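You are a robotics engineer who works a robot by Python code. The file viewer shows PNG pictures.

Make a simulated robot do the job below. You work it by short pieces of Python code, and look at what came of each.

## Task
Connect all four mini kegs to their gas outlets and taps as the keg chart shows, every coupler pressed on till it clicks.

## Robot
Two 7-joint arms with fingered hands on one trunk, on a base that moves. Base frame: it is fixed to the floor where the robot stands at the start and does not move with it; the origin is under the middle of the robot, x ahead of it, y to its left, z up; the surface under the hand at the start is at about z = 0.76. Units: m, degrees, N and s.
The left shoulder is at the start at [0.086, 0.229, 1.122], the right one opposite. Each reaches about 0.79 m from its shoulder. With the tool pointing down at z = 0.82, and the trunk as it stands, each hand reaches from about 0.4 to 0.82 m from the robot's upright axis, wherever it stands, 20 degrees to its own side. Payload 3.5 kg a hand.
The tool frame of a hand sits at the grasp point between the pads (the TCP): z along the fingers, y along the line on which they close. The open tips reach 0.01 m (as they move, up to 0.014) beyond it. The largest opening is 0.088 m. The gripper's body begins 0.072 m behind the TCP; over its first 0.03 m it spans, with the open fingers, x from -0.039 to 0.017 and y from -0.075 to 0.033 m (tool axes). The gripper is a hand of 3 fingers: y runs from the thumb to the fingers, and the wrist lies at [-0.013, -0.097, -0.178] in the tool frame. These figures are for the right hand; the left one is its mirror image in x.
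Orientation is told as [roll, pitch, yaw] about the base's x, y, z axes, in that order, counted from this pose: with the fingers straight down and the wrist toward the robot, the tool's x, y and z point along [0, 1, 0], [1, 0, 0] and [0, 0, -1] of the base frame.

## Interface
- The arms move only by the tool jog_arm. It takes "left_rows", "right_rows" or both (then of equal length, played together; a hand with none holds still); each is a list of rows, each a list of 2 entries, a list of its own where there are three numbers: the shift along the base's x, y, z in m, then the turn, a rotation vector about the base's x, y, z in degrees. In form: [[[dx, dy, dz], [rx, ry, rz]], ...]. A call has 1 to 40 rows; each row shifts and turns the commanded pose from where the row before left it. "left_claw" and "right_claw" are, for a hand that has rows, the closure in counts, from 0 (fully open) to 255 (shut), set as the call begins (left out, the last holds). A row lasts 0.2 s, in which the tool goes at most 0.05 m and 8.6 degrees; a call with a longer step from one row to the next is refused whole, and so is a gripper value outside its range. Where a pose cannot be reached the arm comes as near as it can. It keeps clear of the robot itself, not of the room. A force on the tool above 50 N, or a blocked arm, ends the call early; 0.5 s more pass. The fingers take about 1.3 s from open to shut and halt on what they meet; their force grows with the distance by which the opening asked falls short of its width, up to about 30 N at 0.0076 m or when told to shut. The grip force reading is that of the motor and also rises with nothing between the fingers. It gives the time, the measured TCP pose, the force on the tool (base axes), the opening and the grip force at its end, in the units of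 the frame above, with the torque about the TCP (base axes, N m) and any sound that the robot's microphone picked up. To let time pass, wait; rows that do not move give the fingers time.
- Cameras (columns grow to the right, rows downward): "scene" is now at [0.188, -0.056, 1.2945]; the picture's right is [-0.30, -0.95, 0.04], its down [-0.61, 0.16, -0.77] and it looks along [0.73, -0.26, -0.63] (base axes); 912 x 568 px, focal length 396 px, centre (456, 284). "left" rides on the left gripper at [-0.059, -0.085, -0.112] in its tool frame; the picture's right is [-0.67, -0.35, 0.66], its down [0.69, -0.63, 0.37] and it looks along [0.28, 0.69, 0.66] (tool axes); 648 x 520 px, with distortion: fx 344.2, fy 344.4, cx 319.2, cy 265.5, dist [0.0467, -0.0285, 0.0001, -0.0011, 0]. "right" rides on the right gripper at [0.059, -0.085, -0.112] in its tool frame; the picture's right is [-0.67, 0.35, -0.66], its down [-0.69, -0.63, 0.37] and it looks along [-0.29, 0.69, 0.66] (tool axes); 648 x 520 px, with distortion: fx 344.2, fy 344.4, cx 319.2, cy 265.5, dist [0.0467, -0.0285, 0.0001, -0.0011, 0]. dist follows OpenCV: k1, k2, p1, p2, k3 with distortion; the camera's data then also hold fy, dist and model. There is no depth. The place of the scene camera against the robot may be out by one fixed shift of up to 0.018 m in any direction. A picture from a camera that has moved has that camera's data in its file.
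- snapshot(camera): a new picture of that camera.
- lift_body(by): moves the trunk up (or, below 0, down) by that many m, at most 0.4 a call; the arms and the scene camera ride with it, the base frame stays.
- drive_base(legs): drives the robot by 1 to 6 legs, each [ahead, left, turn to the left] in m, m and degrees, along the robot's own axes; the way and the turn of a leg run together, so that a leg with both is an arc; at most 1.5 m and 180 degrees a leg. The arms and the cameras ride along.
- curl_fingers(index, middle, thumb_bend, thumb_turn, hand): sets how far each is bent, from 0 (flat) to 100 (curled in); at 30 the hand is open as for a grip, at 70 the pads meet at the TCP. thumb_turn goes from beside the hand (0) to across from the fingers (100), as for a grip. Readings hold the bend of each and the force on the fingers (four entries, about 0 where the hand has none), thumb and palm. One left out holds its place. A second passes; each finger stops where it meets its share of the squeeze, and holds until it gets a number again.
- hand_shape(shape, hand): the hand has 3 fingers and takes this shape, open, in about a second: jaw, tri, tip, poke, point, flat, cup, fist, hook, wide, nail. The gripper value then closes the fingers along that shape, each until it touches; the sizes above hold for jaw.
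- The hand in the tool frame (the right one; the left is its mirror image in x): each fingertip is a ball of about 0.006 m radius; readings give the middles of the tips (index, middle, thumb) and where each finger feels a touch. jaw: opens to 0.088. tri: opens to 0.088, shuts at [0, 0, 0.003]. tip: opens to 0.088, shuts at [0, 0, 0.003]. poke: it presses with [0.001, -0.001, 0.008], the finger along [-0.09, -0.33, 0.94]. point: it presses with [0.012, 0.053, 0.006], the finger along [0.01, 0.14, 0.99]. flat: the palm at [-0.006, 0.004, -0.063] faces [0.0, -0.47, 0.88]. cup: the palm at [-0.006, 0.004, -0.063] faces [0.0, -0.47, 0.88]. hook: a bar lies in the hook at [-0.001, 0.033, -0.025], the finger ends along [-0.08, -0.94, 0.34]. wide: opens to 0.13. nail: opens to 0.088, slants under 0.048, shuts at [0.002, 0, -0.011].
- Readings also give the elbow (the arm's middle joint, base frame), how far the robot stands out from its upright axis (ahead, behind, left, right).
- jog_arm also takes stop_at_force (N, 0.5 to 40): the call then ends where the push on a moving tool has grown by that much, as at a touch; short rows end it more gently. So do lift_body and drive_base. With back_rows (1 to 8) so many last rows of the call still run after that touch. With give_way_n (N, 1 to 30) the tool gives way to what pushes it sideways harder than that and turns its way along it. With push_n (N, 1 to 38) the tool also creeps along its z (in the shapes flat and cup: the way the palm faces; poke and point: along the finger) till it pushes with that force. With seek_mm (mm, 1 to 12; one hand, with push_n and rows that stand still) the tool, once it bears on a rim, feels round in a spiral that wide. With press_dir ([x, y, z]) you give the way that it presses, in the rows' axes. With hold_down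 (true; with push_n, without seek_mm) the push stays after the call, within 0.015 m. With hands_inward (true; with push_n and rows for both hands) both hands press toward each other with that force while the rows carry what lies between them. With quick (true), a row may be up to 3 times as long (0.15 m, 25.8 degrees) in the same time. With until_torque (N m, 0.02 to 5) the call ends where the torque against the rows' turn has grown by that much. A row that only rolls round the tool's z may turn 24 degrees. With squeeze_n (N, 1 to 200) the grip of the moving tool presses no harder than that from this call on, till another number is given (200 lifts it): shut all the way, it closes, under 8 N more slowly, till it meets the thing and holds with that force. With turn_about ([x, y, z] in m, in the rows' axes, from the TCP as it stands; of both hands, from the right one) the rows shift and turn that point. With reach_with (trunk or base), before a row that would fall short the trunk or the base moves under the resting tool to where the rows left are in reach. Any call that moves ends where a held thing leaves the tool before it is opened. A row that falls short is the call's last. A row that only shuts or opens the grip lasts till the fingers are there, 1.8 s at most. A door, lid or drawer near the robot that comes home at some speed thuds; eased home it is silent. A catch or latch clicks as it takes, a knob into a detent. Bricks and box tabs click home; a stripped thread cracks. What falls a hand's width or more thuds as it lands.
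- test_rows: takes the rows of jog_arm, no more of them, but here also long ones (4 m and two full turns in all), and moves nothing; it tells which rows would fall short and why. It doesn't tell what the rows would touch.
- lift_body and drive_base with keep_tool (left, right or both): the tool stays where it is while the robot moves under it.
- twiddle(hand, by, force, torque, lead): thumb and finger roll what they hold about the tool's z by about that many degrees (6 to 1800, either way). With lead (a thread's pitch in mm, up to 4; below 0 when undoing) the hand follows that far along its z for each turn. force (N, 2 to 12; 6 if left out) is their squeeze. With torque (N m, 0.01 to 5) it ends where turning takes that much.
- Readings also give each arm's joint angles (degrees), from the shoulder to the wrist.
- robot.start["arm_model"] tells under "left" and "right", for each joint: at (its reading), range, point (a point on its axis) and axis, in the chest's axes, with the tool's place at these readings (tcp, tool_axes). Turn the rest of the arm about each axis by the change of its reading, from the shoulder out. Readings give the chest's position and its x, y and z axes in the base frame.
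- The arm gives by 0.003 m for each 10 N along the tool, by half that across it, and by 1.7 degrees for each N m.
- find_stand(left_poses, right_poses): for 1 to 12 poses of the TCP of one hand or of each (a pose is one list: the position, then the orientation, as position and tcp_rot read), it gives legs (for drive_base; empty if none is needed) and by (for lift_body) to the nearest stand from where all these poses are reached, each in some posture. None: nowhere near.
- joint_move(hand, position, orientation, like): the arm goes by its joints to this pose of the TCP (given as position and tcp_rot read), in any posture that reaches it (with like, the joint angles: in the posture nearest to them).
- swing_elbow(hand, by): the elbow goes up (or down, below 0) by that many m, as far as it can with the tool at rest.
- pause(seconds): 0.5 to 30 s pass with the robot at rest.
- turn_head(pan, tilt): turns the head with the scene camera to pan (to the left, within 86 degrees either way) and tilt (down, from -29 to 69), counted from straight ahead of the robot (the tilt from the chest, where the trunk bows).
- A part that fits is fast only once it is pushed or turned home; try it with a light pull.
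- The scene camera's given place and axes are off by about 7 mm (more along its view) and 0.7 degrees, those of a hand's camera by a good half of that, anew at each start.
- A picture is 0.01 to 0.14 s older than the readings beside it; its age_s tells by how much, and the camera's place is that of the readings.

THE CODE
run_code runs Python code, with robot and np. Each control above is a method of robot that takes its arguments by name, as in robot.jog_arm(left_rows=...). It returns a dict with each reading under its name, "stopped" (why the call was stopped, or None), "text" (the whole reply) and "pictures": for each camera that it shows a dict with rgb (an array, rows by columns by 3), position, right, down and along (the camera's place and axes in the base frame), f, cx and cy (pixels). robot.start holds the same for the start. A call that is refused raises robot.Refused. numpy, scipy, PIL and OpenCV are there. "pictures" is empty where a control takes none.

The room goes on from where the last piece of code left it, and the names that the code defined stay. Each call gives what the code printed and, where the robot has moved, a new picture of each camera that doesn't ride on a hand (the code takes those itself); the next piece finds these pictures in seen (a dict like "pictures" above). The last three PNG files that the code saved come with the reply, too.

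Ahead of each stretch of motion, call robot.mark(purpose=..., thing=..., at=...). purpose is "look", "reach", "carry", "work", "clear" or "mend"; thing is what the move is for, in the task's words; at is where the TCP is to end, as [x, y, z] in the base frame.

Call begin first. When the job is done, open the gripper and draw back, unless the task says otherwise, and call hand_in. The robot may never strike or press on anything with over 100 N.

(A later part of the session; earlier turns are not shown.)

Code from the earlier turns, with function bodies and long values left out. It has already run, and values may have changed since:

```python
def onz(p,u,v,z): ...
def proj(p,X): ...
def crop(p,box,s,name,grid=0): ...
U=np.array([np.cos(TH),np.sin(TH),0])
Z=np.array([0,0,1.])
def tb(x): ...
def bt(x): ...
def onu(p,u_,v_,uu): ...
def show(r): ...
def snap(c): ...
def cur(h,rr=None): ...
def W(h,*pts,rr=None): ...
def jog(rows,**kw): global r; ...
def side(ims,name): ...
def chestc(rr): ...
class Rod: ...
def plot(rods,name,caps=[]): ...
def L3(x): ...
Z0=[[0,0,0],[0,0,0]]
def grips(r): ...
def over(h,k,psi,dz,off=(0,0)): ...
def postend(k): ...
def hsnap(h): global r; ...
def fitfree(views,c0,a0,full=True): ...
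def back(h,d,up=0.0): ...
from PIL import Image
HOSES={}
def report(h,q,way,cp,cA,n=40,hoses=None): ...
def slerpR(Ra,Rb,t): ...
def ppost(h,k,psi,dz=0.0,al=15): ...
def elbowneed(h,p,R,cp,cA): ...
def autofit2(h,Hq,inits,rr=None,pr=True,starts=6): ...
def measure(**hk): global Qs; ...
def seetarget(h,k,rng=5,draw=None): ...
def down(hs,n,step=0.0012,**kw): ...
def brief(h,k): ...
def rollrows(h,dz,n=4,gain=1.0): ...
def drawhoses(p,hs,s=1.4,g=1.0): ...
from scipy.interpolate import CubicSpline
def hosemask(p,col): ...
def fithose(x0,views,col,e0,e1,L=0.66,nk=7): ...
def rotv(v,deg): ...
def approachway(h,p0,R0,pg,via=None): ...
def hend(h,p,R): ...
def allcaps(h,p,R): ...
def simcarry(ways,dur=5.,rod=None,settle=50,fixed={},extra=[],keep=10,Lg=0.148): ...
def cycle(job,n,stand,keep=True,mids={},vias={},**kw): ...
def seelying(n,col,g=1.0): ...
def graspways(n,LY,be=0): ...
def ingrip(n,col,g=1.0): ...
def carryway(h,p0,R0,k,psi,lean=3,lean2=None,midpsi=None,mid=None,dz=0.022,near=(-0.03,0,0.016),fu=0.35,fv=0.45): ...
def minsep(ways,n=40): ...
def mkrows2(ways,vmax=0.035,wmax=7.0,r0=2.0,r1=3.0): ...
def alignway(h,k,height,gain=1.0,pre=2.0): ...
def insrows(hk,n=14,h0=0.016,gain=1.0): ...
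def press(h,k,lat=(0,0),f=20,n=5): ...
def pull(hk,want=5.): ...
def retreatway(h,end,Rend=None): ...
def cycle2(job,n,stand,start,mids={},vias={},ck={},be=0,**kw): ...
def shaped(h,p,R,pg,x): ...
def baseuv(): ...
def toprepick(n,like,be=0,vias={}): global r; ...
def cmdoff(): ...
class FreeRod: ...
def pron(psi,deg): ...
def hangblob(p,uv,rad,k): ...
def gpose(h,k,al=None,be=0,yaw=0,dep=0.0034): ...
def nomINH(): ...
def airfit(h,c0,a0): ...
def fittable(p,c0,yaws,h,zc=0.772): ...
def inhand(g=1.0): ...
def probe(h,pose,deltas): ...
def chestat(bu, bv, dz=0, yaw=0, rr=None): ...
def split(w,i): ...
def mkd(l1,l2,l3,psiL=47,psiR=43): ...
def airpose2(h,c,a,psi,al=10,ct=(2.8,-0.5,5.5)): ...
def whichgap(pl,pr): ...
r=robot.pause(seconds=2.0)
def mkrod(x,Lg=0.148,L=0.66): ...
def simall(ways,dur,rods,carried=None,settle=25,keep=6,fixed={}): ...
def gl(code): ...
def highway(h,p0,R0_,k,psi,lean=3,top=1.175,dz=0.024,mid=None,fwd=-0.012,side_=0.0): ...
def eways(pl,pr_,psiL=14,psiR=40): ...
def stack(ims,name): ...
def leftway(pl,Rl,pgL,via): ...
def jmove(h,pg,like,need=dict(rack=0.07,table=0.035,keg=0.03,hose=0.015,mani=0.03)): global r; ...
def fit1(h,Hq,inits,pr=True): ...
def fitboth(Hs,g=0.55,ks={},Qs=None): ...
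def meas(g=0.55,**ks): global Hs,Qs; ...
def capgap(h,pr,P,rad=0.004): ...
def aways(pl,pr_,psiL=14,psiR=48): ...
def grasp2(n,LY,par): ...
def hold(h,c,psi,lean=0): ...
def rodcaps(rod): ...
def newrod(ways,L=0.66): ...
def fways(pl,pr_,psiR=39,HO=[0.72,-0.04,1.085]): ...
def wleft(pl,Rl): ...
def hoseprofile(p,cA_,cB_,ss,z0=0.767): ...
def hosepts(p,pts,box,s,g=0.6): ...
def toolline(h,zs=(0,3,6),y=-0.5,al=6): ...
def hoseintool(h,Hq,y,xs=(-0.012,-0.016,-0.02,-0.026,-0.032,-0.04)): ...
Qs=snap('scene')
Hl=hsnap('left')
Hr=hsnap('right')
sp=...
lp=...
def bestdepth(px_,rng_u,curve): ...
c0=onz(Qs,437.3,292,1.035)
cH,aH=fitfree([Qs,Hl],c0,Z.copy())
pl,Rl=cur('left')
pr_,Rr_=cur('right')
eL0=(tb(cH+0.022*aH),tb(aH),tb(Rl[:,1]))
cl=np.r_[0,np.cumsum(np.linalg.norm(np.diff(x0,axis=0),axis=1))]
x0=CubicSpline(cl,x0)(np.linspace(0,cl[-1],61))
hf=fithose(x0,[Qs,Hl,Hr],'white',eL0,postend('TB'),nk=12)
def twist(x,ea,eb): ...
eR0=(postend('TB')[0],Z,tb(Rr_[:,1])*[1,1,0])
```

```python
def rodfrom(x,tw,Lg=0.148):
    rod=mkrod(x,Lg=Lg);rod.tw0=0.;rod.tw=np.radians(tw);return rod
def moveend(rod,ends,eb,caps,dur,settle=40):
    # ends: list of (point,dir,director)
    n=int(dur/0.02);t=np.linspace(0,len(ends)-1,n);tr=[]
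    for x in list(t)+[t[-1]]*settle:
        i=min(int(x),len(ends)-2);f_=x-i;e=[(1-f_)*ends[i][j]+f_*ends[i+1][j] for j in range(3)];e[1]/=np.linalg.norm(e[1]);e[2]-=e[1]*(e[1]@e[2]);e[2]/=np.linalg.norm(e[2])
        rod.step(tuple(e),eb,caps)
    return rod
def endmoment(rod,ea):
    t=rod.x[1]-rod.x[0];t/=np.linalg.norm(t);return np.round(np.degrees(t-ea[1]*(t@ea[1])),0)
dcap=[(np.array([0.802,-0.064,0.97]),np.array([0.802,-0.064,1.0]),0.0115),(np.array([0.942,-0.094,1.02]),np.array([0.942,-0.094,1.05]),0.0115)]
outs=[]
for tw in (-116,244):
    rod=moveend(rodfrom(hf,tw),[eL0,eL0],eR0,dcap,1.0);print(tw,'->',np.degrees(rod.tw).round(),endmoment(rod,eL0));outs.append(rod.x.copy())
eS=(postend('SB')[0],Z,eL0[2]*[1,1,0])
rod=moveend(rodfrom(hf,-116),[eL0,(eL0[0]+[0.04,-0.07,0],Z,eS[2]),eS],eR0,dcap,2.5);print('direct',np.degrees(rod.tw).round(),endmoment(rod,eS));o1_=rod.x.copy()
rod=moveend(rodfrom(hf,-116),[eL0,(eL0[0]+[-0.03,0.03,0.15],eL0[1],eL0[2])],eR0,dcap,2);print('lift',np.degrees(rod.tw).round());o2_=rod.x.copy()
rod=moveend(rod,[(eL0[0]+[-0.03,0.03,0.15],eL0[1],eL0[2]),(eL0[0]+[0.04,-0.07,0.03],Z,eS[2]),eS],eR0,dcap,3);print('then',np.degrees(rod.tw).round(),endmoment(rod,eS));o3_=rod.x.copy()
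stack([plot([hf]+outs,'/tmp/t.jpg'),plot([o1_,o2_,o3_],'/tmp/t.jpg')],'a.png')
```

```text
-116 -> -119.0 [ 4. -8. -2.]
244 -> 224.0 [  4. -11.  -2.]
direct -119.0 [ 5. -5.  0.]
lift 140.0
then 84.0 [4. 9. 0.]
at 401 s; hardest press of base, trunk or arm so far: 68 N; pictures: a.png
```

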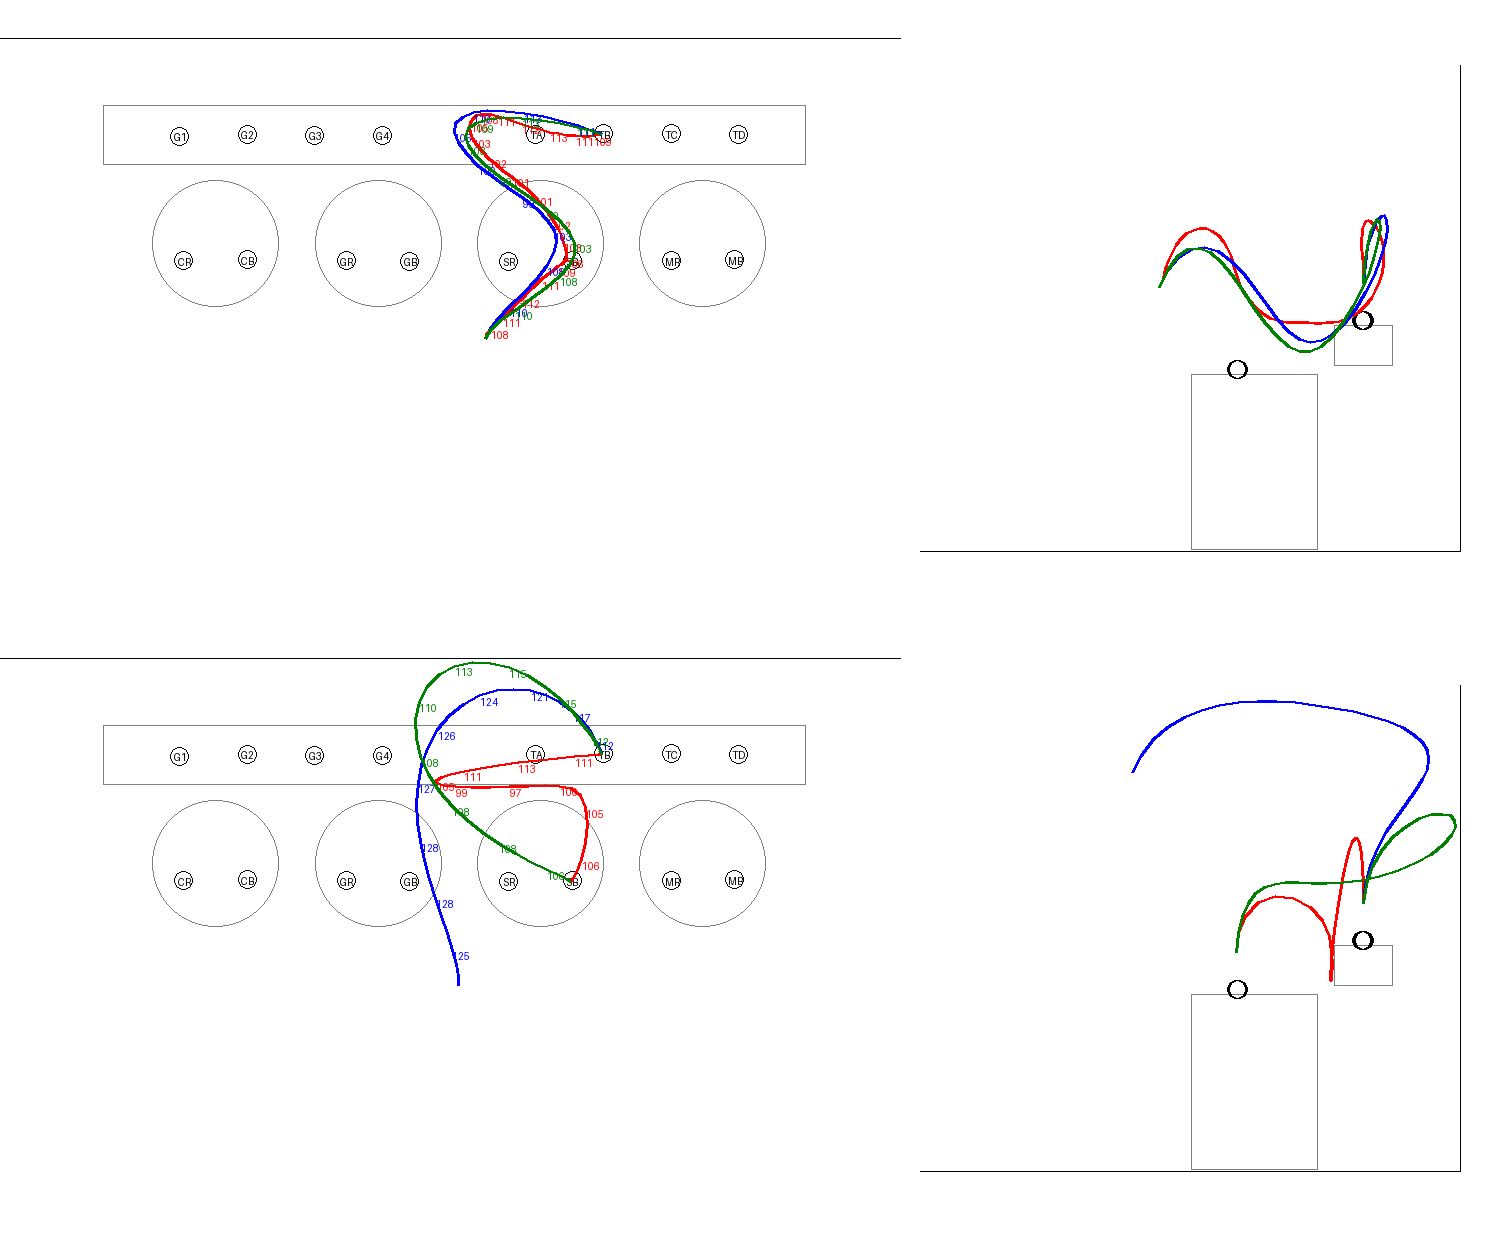

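```python
cp,cA=chestc(r);qR=np.array(r['right_joint angles']);HOSES['f']=hf
def wright(pr_,Rr_,pre):
    return [(0,pr_,Rr_),(0.07,*back('right',0.012,0.012)),(0.25,back('right',0.06,0.05)[0],Rr_),(0.5,bt([0.80,-0.235,1.115]),slerpR(Rr_,pre[1],0.35)),(0.8,bt([0.705,-0.165,1.085]),slerpR(Rr_,pre[1],0.85)),(1,*pre)]
for psi in (50,58,66):
    g=airpose2('right',cH,aH,psi,al=9);pre=(g[0]-0.045*g[1][:,2],g[1]);print(psi,np.round(tb(pre[0]),3),whichgap(cur('left'),g))
    w=wright(pr_,Rr_,pre);q_=report('right',qR,w,cp,cA,hoses={'f':hf});q_=report('right',q_,[(0,*pre),(1,*g)],cp,cA,n=5,hoses={'f':hf[8:]})
    e=over('right','SB',45,0.022);report('right',q_,[(0,*g),(0.5,bt([0.745,-0.115,1.03]),slerpR(g[1],e[1],0.7)),(1,*e)],cp,cA,n=12,hoses={'b':HOSES['b']})
```

```text
50 [ 0.683 -0.078  1.052] [(0.01, 5, 5), (0.016, 4, 5), (0.017, 5, 4)]
right end q [  36.  -14.   14.  133.   41. -116.  109.] err 0.000 limit margin [102.   9. 111.  11. 107.  40.  62.] {'table': '0.037@0.97', 'handtable': '0.249@0.00', 'rack': '0.222@0.54', 'keg': '0.045@0.00', 'mani': '0.003@0.00', 'hose': '0.009@0.05'}
right end q [  35.  -14.    8.  127.   32. -105.  108.] err 0.000 limit margin [101.   9. 133.  11. 123.  48.  63.] {'table': '0.037@0.75', 'handtable': '0.251@1.00', 'rack': '0.286@1.00', 'keg': '0.066@1.00', 'mani': '0.180@1.00', 'hose': '0.064@1.00'}
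right end q [ 32.  -1.  16. 105.  30. -56.  91.] err 0.000 limit margin [ 96.   9. 131.  17. 130.  59.  64.] {'table': '0.023@0.91', 'handtable': '0.206@1.00', 'rack': '0.239@1.00', 'keg': '0.018@1.00', 'mani': '0.083@1.00', 'hose': '0.033@0.91'}
58 [ 0.688 -0.082  1.049] [(0.013, 5, 5), (0.019, 4, 5), (0.019, 5, 4)]
right end q [  37.  -10.   19.  130.   55. -117.  109.] err 0.000 limit margin [103.  13. 111.  14.  96.  40.  60.] {'table': '0.032@1.00', 'handtable': '0.249@0.00', 'rack': '0.212@0.56', 'keg': '0.045@0.00', 'mani': '0.003@0.00', 'hose': '0.009@0.05'}
right end q [  36.  -12.   13.  125.   44. -107.  105.] err 0.000 limit margin [102.  11. 128.  14. 109.  47.  63.] {'table': '0.032@0.00', 'handtable': '0.249@1.00', 'rack': '0.280@0.00', 'keg': '0.060@1.00', 'mani': '0.176@1.00', 'hose': '0.063@1.00'}
right end q [ 34.  -5.  20. 105.  31. -57.  85.] err 0.000 limit margin [ 97.  11. 127.  19. 120.  57.  67.] {'table': '0.025@0.82', 'handtable': '0.206@1.00', 'rack': '0.259@0.91', 'keg': '0.018@1.00', 'mani': '0.083@1.00', 'hose': '0.033@0.91'}
66 [ 0.694 -0.085  1.047] [(0.017, 5, 5), (0.022, 4, 5), (0.022, 5, 4)]
right end q [  37.   -5.   23.  125.   67. -116.  107.] err 0.000 limit margin [103.  18. 111.  19.  86.  43.  60.] {'table': '0.030@1.00', 'handtable': '0.249@0.00', 'rack': '0.199@0.64', 'keg': '0.045@0.00', 'mani': '0.003@0.00', 'hose': '0.009@0.05'}
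right end q [  37.  -10.   18.  121.   57. -108.  102.] err 0.000 limit margin [103.  13. 124.  19.  97.  48.  65.] {'table': '0.030@0.00', 'handtable': '0.247@1.00', 'rack': '0.261@0.00', 'keg': '0.056@1.00', 'mani': '0.169@1.00', 'hose': '0.063@1.00'}
right end q [ 35.  -9.  23. 105.  32. -58.  81.] err 0.000 limit margin [ 99.  13. 124.  22. 107.  56.  70.] {'table': '0.028@0.73', 'handtable': '0.206@1.00', 'rack': '0.276@0.82', 'keg': '0.018@1.00', 'mani': '0.083@1.00', 'hose': '0.033@0.91'}
at 401 s; hardest press of base, trunk or arm so far: 68 N; pictures: none, as the robot has not moved
```

```python
aG=aH-0.07*U*1.0;aG/=np.linalg.norm(aG)
g=airpose2('right',cH,aG,62,al=9);pre=(g[0]-0.04*g[1][:,2],g[1]);print(whichgap(cur('left'),g))
w=wright(pr_,Rr_,pre);w2=w[:-1]+[(0.93,*pre),(1,*g)]
print(robot.test_rows(**mkrows2({'right':w2}))['text'][:500])
robot.mark(purpose='clear',thing='black coupler on TAP B',at=L3(pr_))
jog({'right_rows':[[[0,0,-0.001],[0,0,0]]]*2+[Z0]},right_claw=158);grips(r)
pr_,Rr_=cur('right');w=wright(pr_,Rr_,pre)
robot.mark(purpose='reach',thing='other coupler of the Stout tap line',at=L3(pre[0]))
jog(mkrows2({'right':w},vmax=0.03,wmax=6,r0=3,r1=4),right_claw=148);show(r)
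Qs=snap('scene');Hl=hsnap('left');Hr=hsnap('right')
side([Image.fromarray(Hl['rgb']).resize((972,780)),Image.fromarray(Hr['rgb']).resize((972,780))],'b.png')
cH,aH=fitfree([Qs,Hr],cH,aH)
```

```text
[(0.017, 5, 5), (0.023, 4, 5), (0.023, 5, 4)]
every row is in reach
right fingertips at the last pose, as now bent (base frame): [[0.672, -0.263, 1.044], [0.67, -0.264, 1.027], [0.65, -0.245, 1.04]]
left open 0.0 ff [0.1, 0.1, 0.0, 0.0, 0.0, 0.0] tips [[-0.0033, 0.004, 0.0038], [0.0092, 0.0016, 0.0028], [0.0015, -0.0119, 0.004]] touch None
right open 0.036 ff [0.0, 0.0, 0.0, 0.1, 0.0, 0.1] tips [[0.0051, 0.0234, 0.0032], [-0.0096, 0.0235, 0.0031], [0.0001, -0.025, 0.0022]] touch None
t 407.0 stopped None
left uvz [ 0.7233 -0.035   1.0849] rot [-82.0, 2.9, 2.3] F [ 0.1 -0.2 -1.2] open 0.0 grip 10.3 elbow [0.441 0.336 0.96 ] q [53.3, 13.8, -34.8, 105.7, 19.9, -62.6, 139.4]
right uvz [ 0.6925 -0.078   1.0452] rot [75.7, 15.4, -46.5] F [ 0.2  0.5 -0.5] open 0.0365 grip 0.0 elbow [ 0.34  -0.21   0.885] q [29.4, 12.5, 6.3, 126.9, 58.6, -93.3, 114.5]
   right joints allow a turn about the tool's z of: [40.0, -50.0]
   trunk travel left (down, up): [-0.229, 0.226]
   robot x, y, heading: [0.1597, 0.0372, -17.5]
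   stands out: [0.608, 0.257, 0.304, 0.36]
   chest position: [0.1847, 0.0086, 1.1541]
   hardest press of base, trunk or arm so far: 68 N
   stops so far: 3
left settled - reading mm [ 0.6  2.5 -0. ] deg 0.11
right settled - reading mm [0.1 0.4 0.9] deg 0.17
centre [ 0.7043 -0.0379  1.0366] toward hose [ 0.344 -0.01   0.939] [-394.1 -394.1 -394.1 -394.  -352.6]
at 407 s; hardest press of base, trunk or arm so far: 68 N; pictures: scene, b.png, a.png
```

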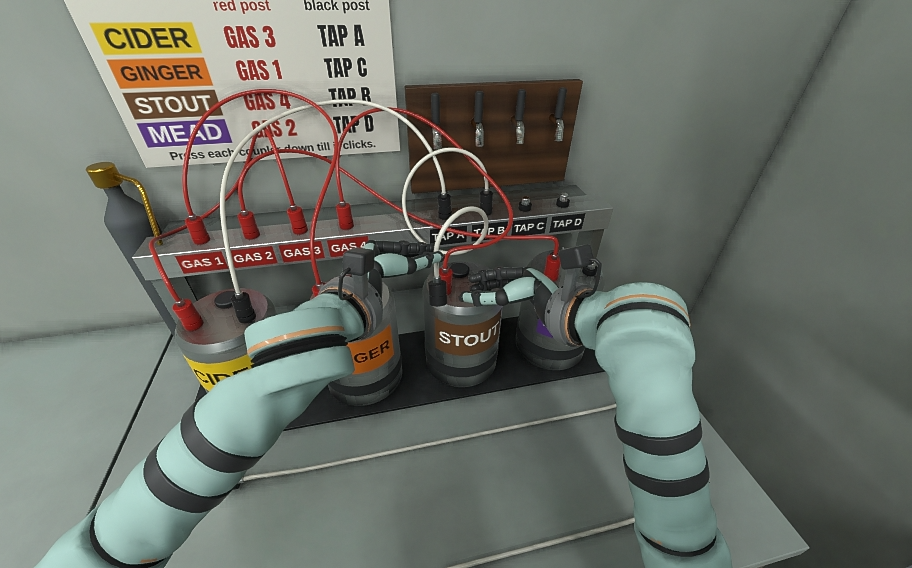

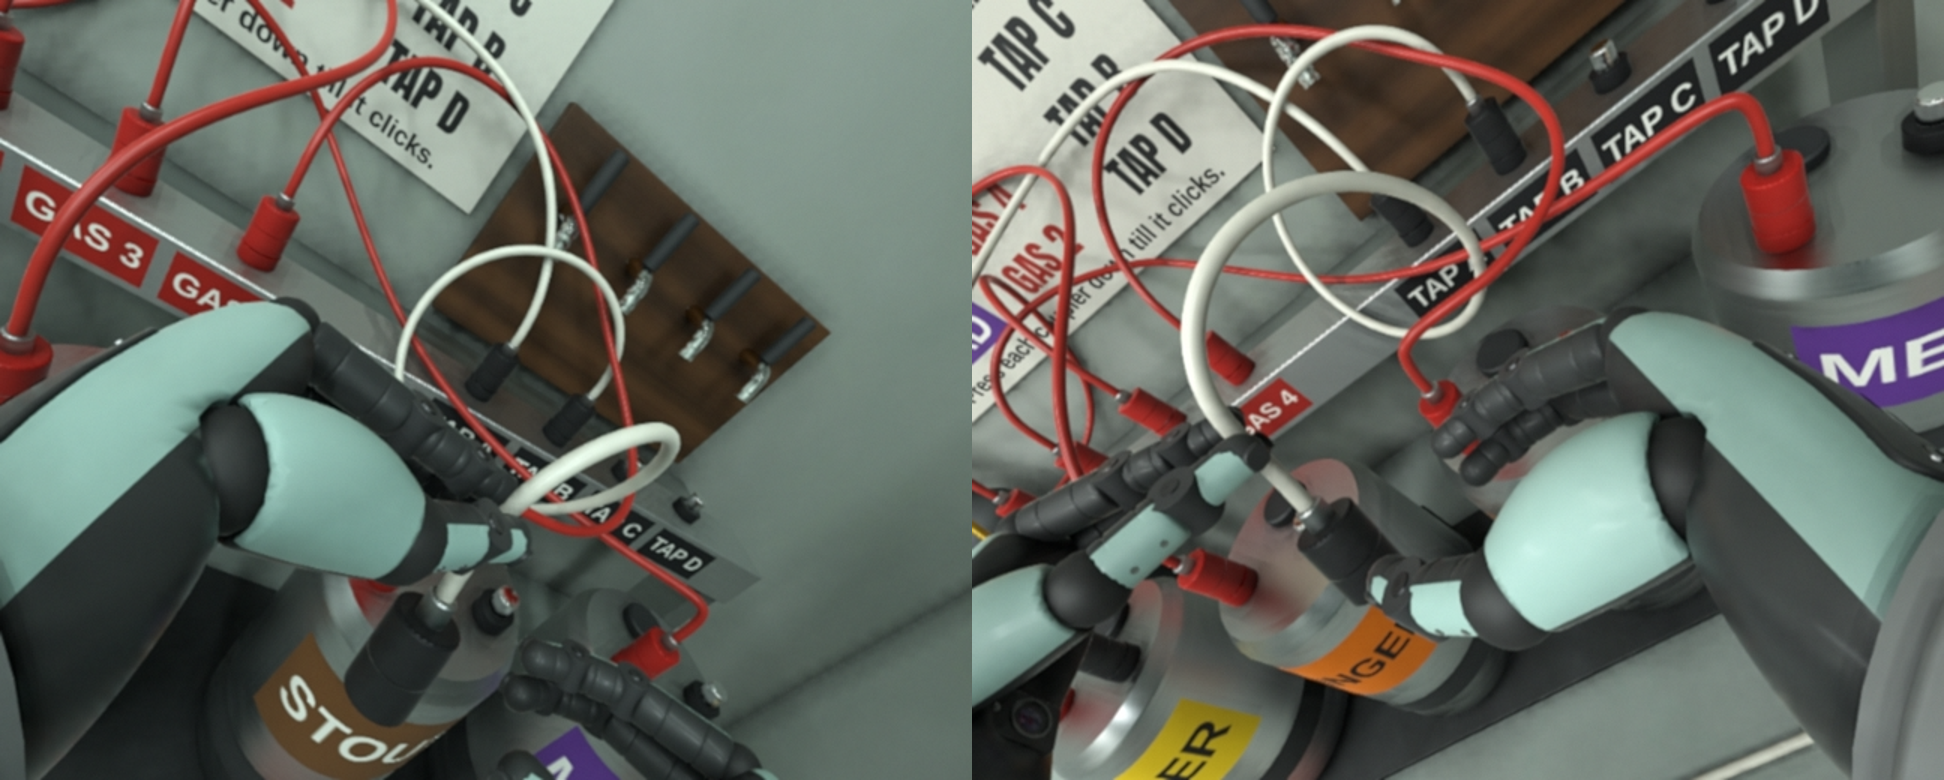

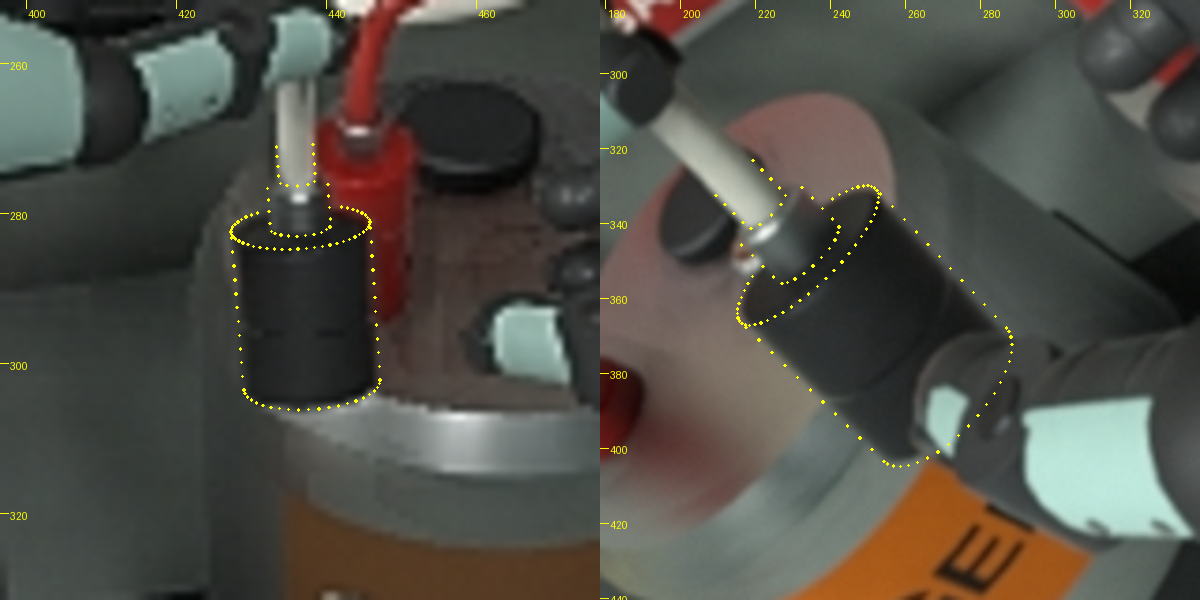

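```python
cA1,aA1=fitfree([Hl,Hr],cH,aH);cA3,aA3=fitfree([Hr],cH,aH);cA2,aA2=fitfree([Qs,Hl,Hr],0.5*(cH+cA1),aH)
p_,R_=cur('right')
for c_ in (cH,cA1,cA2,cA3): print(np.round(R_.T@(c_-p_)*1000,1))
```

```text
centre [ 0.706  -0.0367  1.0355] toward hose [ 0.335 -0.018  0.942] [-345. -345. -345. -345. -345.]
centre [ 0.71   -0.0328  1.031 ] toward hose [0.354 0.006 0.935] [-187.3 -187.3 -187.3 -187.3 -187.3]
centre [ 0.7059 -0.0369  1.0353] toward hose [ 0.348 -0.023  0.937] [-535.7 -535.7 -535.6 -535.6 -480. ]
[-1.2 -5.9 42.1]
[-1.5 -4.8 44.1]
[-1.8 -4.7 43.8]
[-4.  -2.  50.2]
at 407 s; hardest press of base, trunk or arm so far: 68 N; pictures: a.png
```

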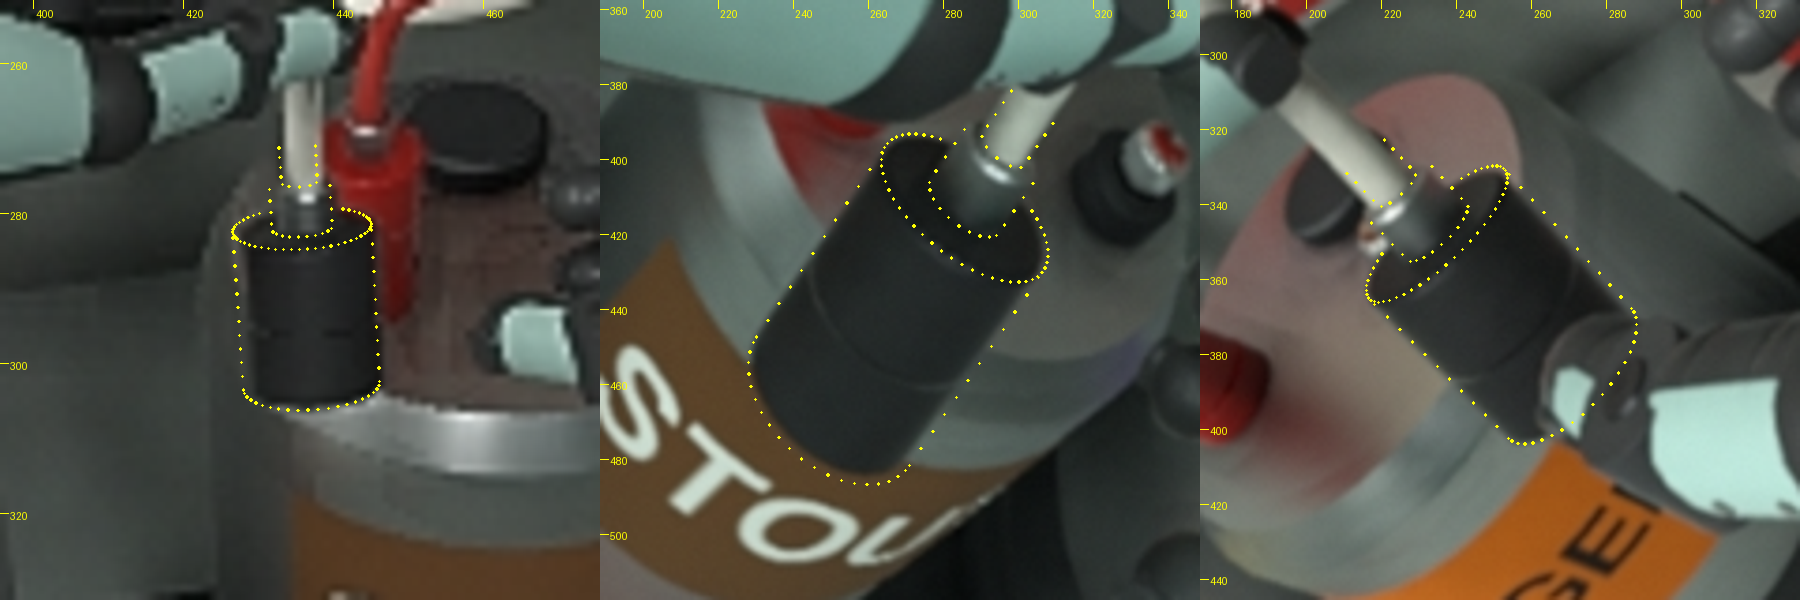

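```python
import inspect
show(r)
Hr_=hsnap('right');Hl_=hsnap('left');Qs=snap('scene')
print('cA2',tb(cA2),tb(aA2))
side([Image.fromarray(Hl_['rgb']),Image.fromarray(Hr_['rgb'])],'b.png')
Image.fromarray(Qs['rgb']).resize((1824,1136),Image.LANCZOS).save('c.png')
c3,a3=fitfree([Hr_,Hl_,Qs],cA2,aA2)
p,R=cur('right');print(R.T@(c3-p)*1000,R.T@a3)
```

```text
t 407.0 stopped None
left uvz [ 0.7238 -0.0325  1.0849] rot [np.float64(-81.9332644681982), np.float64(2.9672220938713627), np.float64(2.3599816397216618)] F [ 0.1 -0.2 -1.2] open 0.0 grip 10.3 elbow [0.441 0.336 0.96 ] q [53.3, 13.8, -34.8, 105.7, 19.9, -62.6, 139.4]
right uvz [ 0.6926 -0.0776  1.0461] rot [np.float64(75.67344905225447), np.float64(15.549434459411087), np.float64(-46.42332963934033)] F [ 0.2  0.5 -0.5] open 0.0365 grip 0.0 elbow [ 0.34  -0.21   0.885] q [29.4, 12.5, 6.3, 126.9, 58.6, -93.3, 114.5]
   right joints allow a turn about the tool's z of: [40.0, -50.0]
   trunk travel left (down, up): [-0.229, 0.226]
   robot x, y, heading: [0.1597, 0.0372, -17.5]
   stands out: [0.608, 0.257, 0.304, 0.36]
   chest position: [0.1847, 0.0086, 1.1541]
   hardest press of base, trunk or arm so far: 68 N
   stops so far: 3
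right settled - reading mm [0. 0. 0.] deg 0.00
left settled - reading mm [0. 0. 0.] deg 0.00
cA2 [ 0.70585141 -0.03694308  1.03529116] [ 0.34758458 -0.02266581  0.93737464]
centre [ 0.7058 -0.0369  1.0353] toward hose [ 0.349 -0.023  0.937] [-536.6 -536.6 -536.6 -480.8 -393.6]
[-1.7793656  -4.72889951 43.84158388] [ 0.99341102  0.05376229 -0.10121348]
at 407 s; hardest press of base, trunk or arm so far: 68 N; pictures: b.png, c.png, a.png
```

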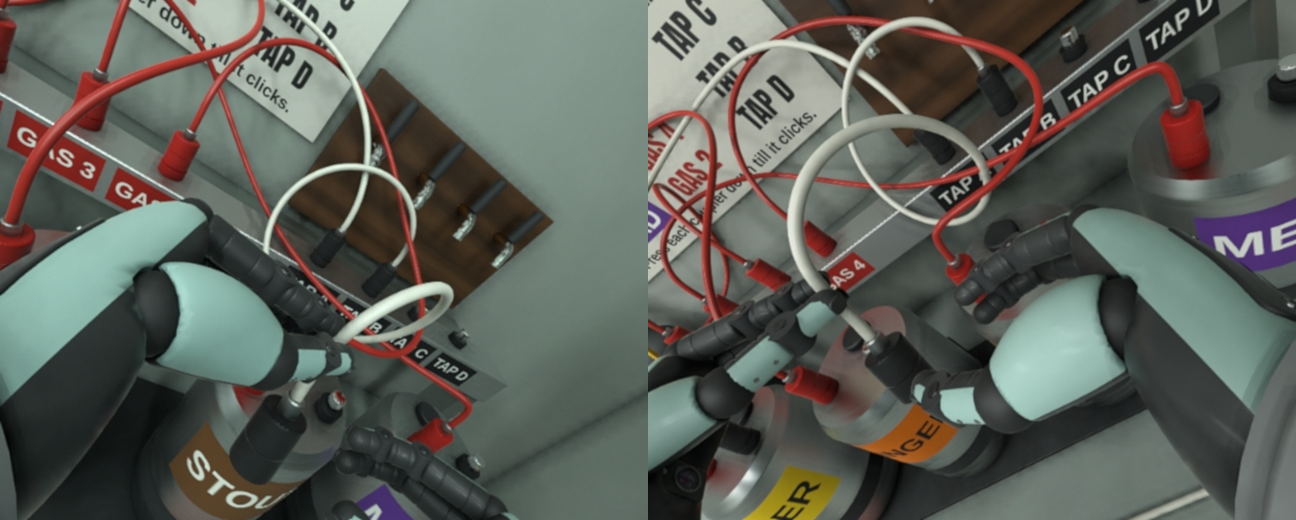

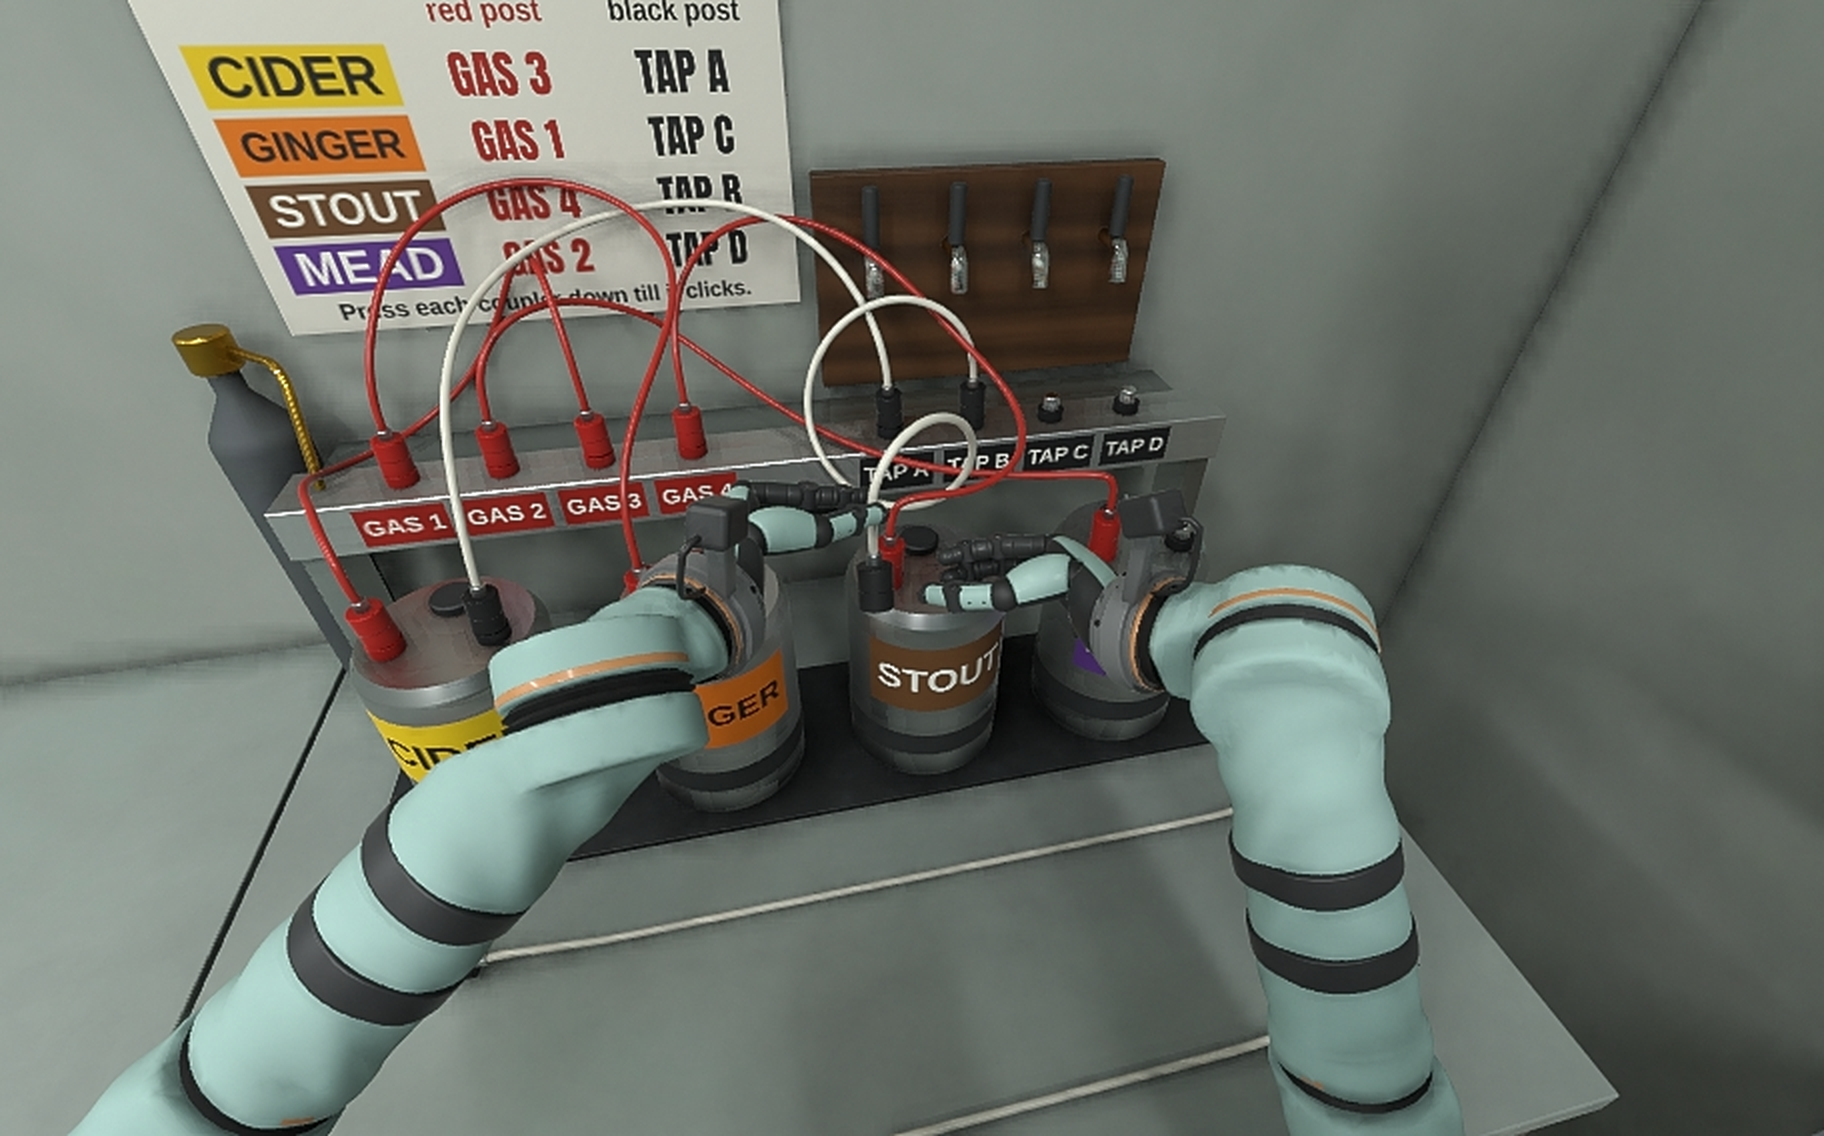

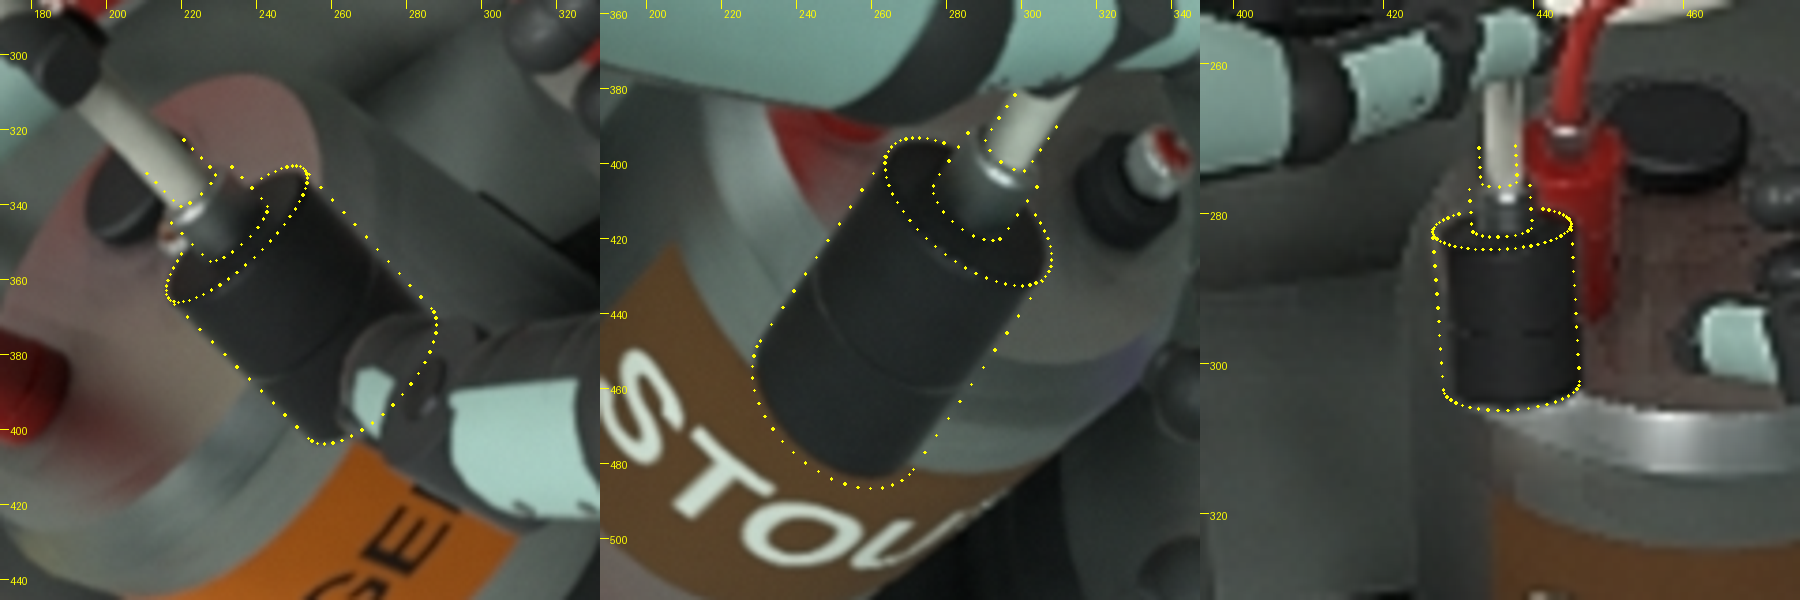

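```python
aa=aA2-0.07*U;aa/=np.linalg.norm(aa)
pg=airpose2('right',cA2,aa,62,al=9)
print(tb(pg[0]),whichgap(cur('left'),pg))
robot.mark(purpose='reach',thing='black coupler of the Stout tap line (keg end)',at=L3(pg[0]))
p0,R0_=cur('right')
mid=(pg[0]-0.018*pg[1][:,2],pg[1])
rows=mkrows2({'right':W('right',(0.55,*mid),(1,*pg))},vmax=0.009,wmax=4)
print(len(rows['right_rows']))
jog(rows,right_claw=148,stop_at_force=4);show(r);grips(r)
Hr_=hsnap('right');Hl_=hsnap('left');Qs=snap('scene')
c3,a3=fitfree([Hr_,Hl_,Qs],cA2,aA2)
p,R=cur('right');print(R.T@(c3-p)*1000,R.T@a3)
side([Image.fromarray(Hl_['rgb']),Image.fromarray(Hr_['rgb'])],'b.png')
```

```text
[ 0.70504018 -0.04167665  1.0391995 ] [(0.015, 5, 5), (0.02, 5, 4), (0.021, 4, 5)]
7
t 410.1 stopped None
left uvz [ 0.7233 -0.035   1.085 ] rot [-82.0, 2.9, 2.3] F [-0.8 -0.1  0. ] open 0.0 grip 9.6 elbow [0.439 0.333 0.958] q [53.4, 13.7, -34.7, 105.8, 19.9, -62.8, 139.4]
right uvz [ 0.7045 -0.0433  1.0375] rot [74.6, 15.3, -46.5] F [-0.6  0.1 -0.6] open 0.0365 grip 0.1 elbow [ 0.349 -0.202  0.887] q [31.4, 12.0, -0.4, 124.1, 51.7, -90.1, 116.7]
   right joints allow a turn about the tool's z of: [40.0, -60.0]
   trunk travel left (down, up): [-0.229, 0.226]
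   robot x, y, heading: [0.1597, 0.0372, -17.5]
   stands out: [0.608, 0.257, 0.304, 0.353]
   chest position: [0.1849, 0.0087, 1.1536]
   hardest press of base, trunk or arm so far: 68 N
   stops so far: 3
left open 0.0 ff [0.0, 0.0, 0.1, 0.0, 0.0, 0.0] tips [[-0.0033, 0.004, 0.0038], [0.0092, 0.0016, 0.0028], [0.0015, -0.0119, 0.004]] touch None
right open 0.0365 ff [0.0, 0.1, 0.1, 0.0, 0.1, 0.0] tips [[0.0045, 0.0239, 0.0044], [-0.0103, 0.024, 0.0037], [0.0001, -0.025, 0.0022]] touch None
right settled - reading mm [-0.2 -0.1  0.6] deg 0.05
left settled - reading mm [ 0.6  2.2 -0.1] deg 0.12
centre [ 0.7043 -0.0372  1.0361] toward hose [ 0.384 -0.017  0.923] [-475.5 -474.8 -440.2 -419.  -417. ]
[-1.14857929 -2.31639252  5.86976264] [ 0.99144296  0.08818763 -0.09624861]
at 410 s; hardest press of base, trunk or arm so far: 68 N; pictures: scene, a.png, b.png
```

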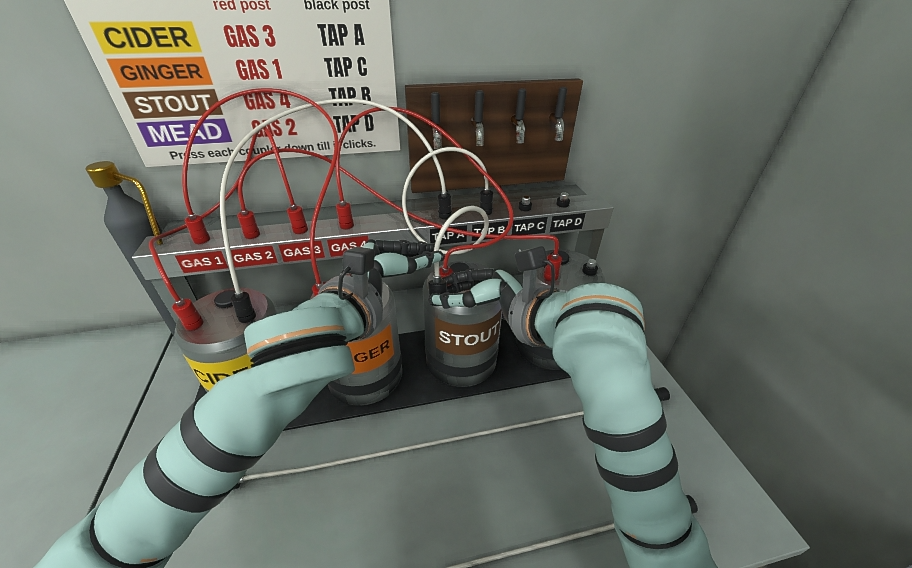

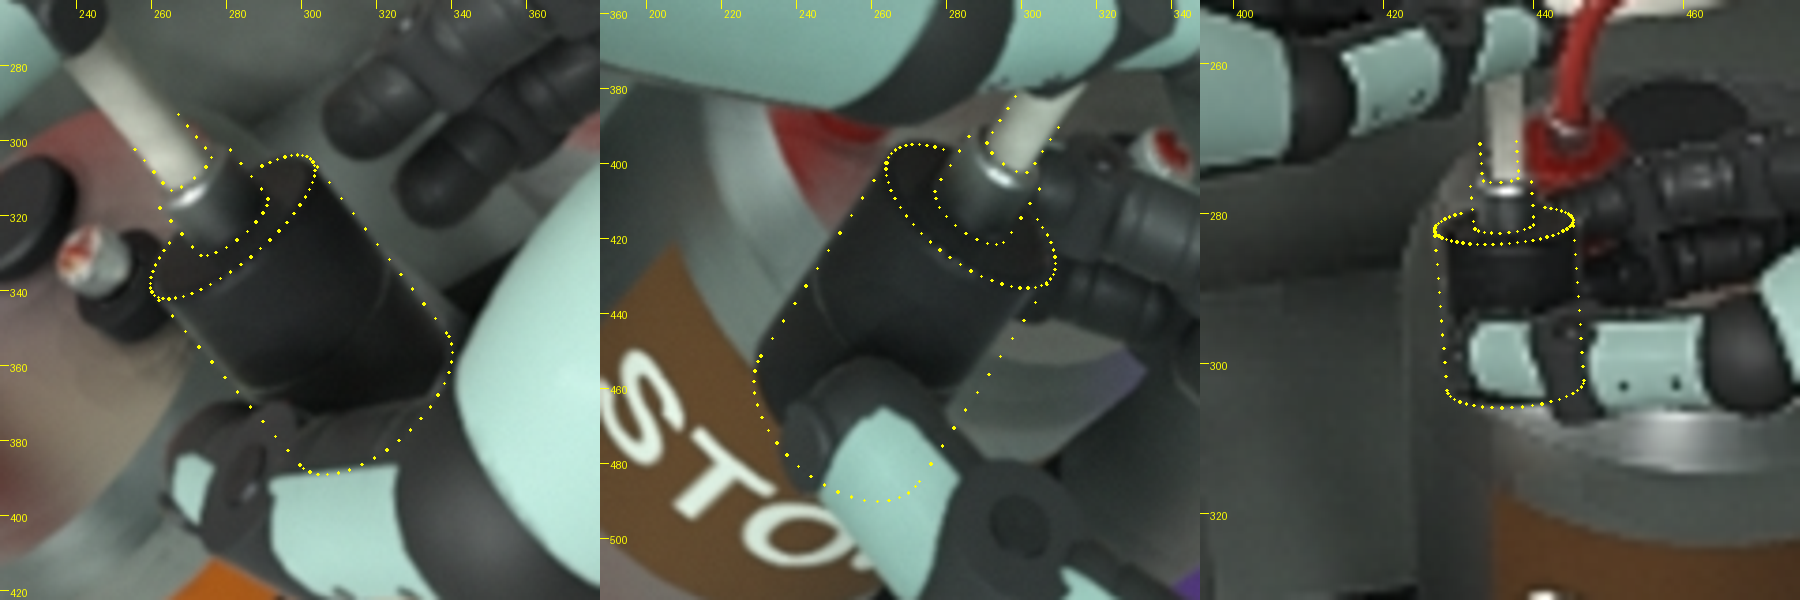

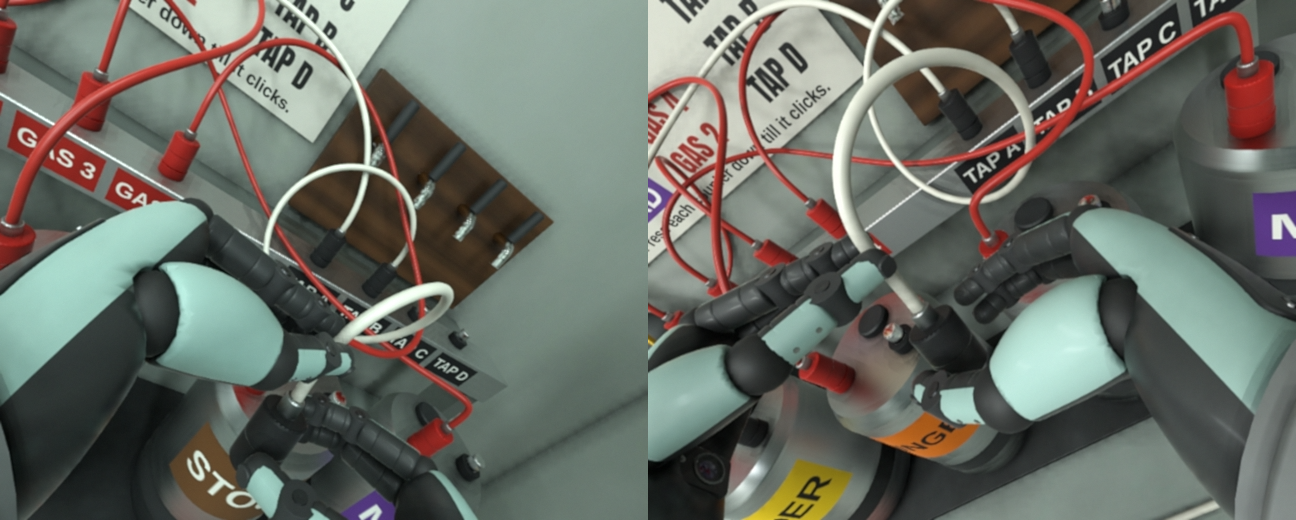

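```python
c4,a4=fitfree([Hr_],c3,a3)
p,R=cur('right');print(R.T@(c4-p)*1000,R.T@a4)
c5,a5=fitfree([Hr_,Qs],c3,a3)
print(R.T@(c5-p)*1000,R.T@a5)
o=cmdoff()
print('dir of cam ray in tool',R.T@(c3-Hr_['position'])/np.linalg.norm(c3-Hr_['position']))
```

```text
centre [ 0.7056 -0.0361  1.0351] toward hose [ 0.376 -0.031  0.926] [-168.2 -168.2 -168.2 -150.7 -128.9]
[-1.52700637 -1.50295161  7.61467906] [ 0.98977021  0.08697825 -0.11309164]
centre [ 0.702  -0.0387  1.0384] toward hose [ 0.404 -0.008  0.915] [-369.5 -332.5 -323.1 -306.6 -279.8]
[-0.03576921 -4.25545278  3.08426781] [ 0.99163497  0.10263631 -0.07826798]
left aim - actual mm [-0.3 -0.6  1. ]
right aim - actual mm [-0.4 -0.2  0.2]
dir of cam ray in tool [-0.39418785  0.51540669  0.76090202]
at 410 s; hardest press of base, trunk or arm so far: 68 N; pictures: scene, a.png
```

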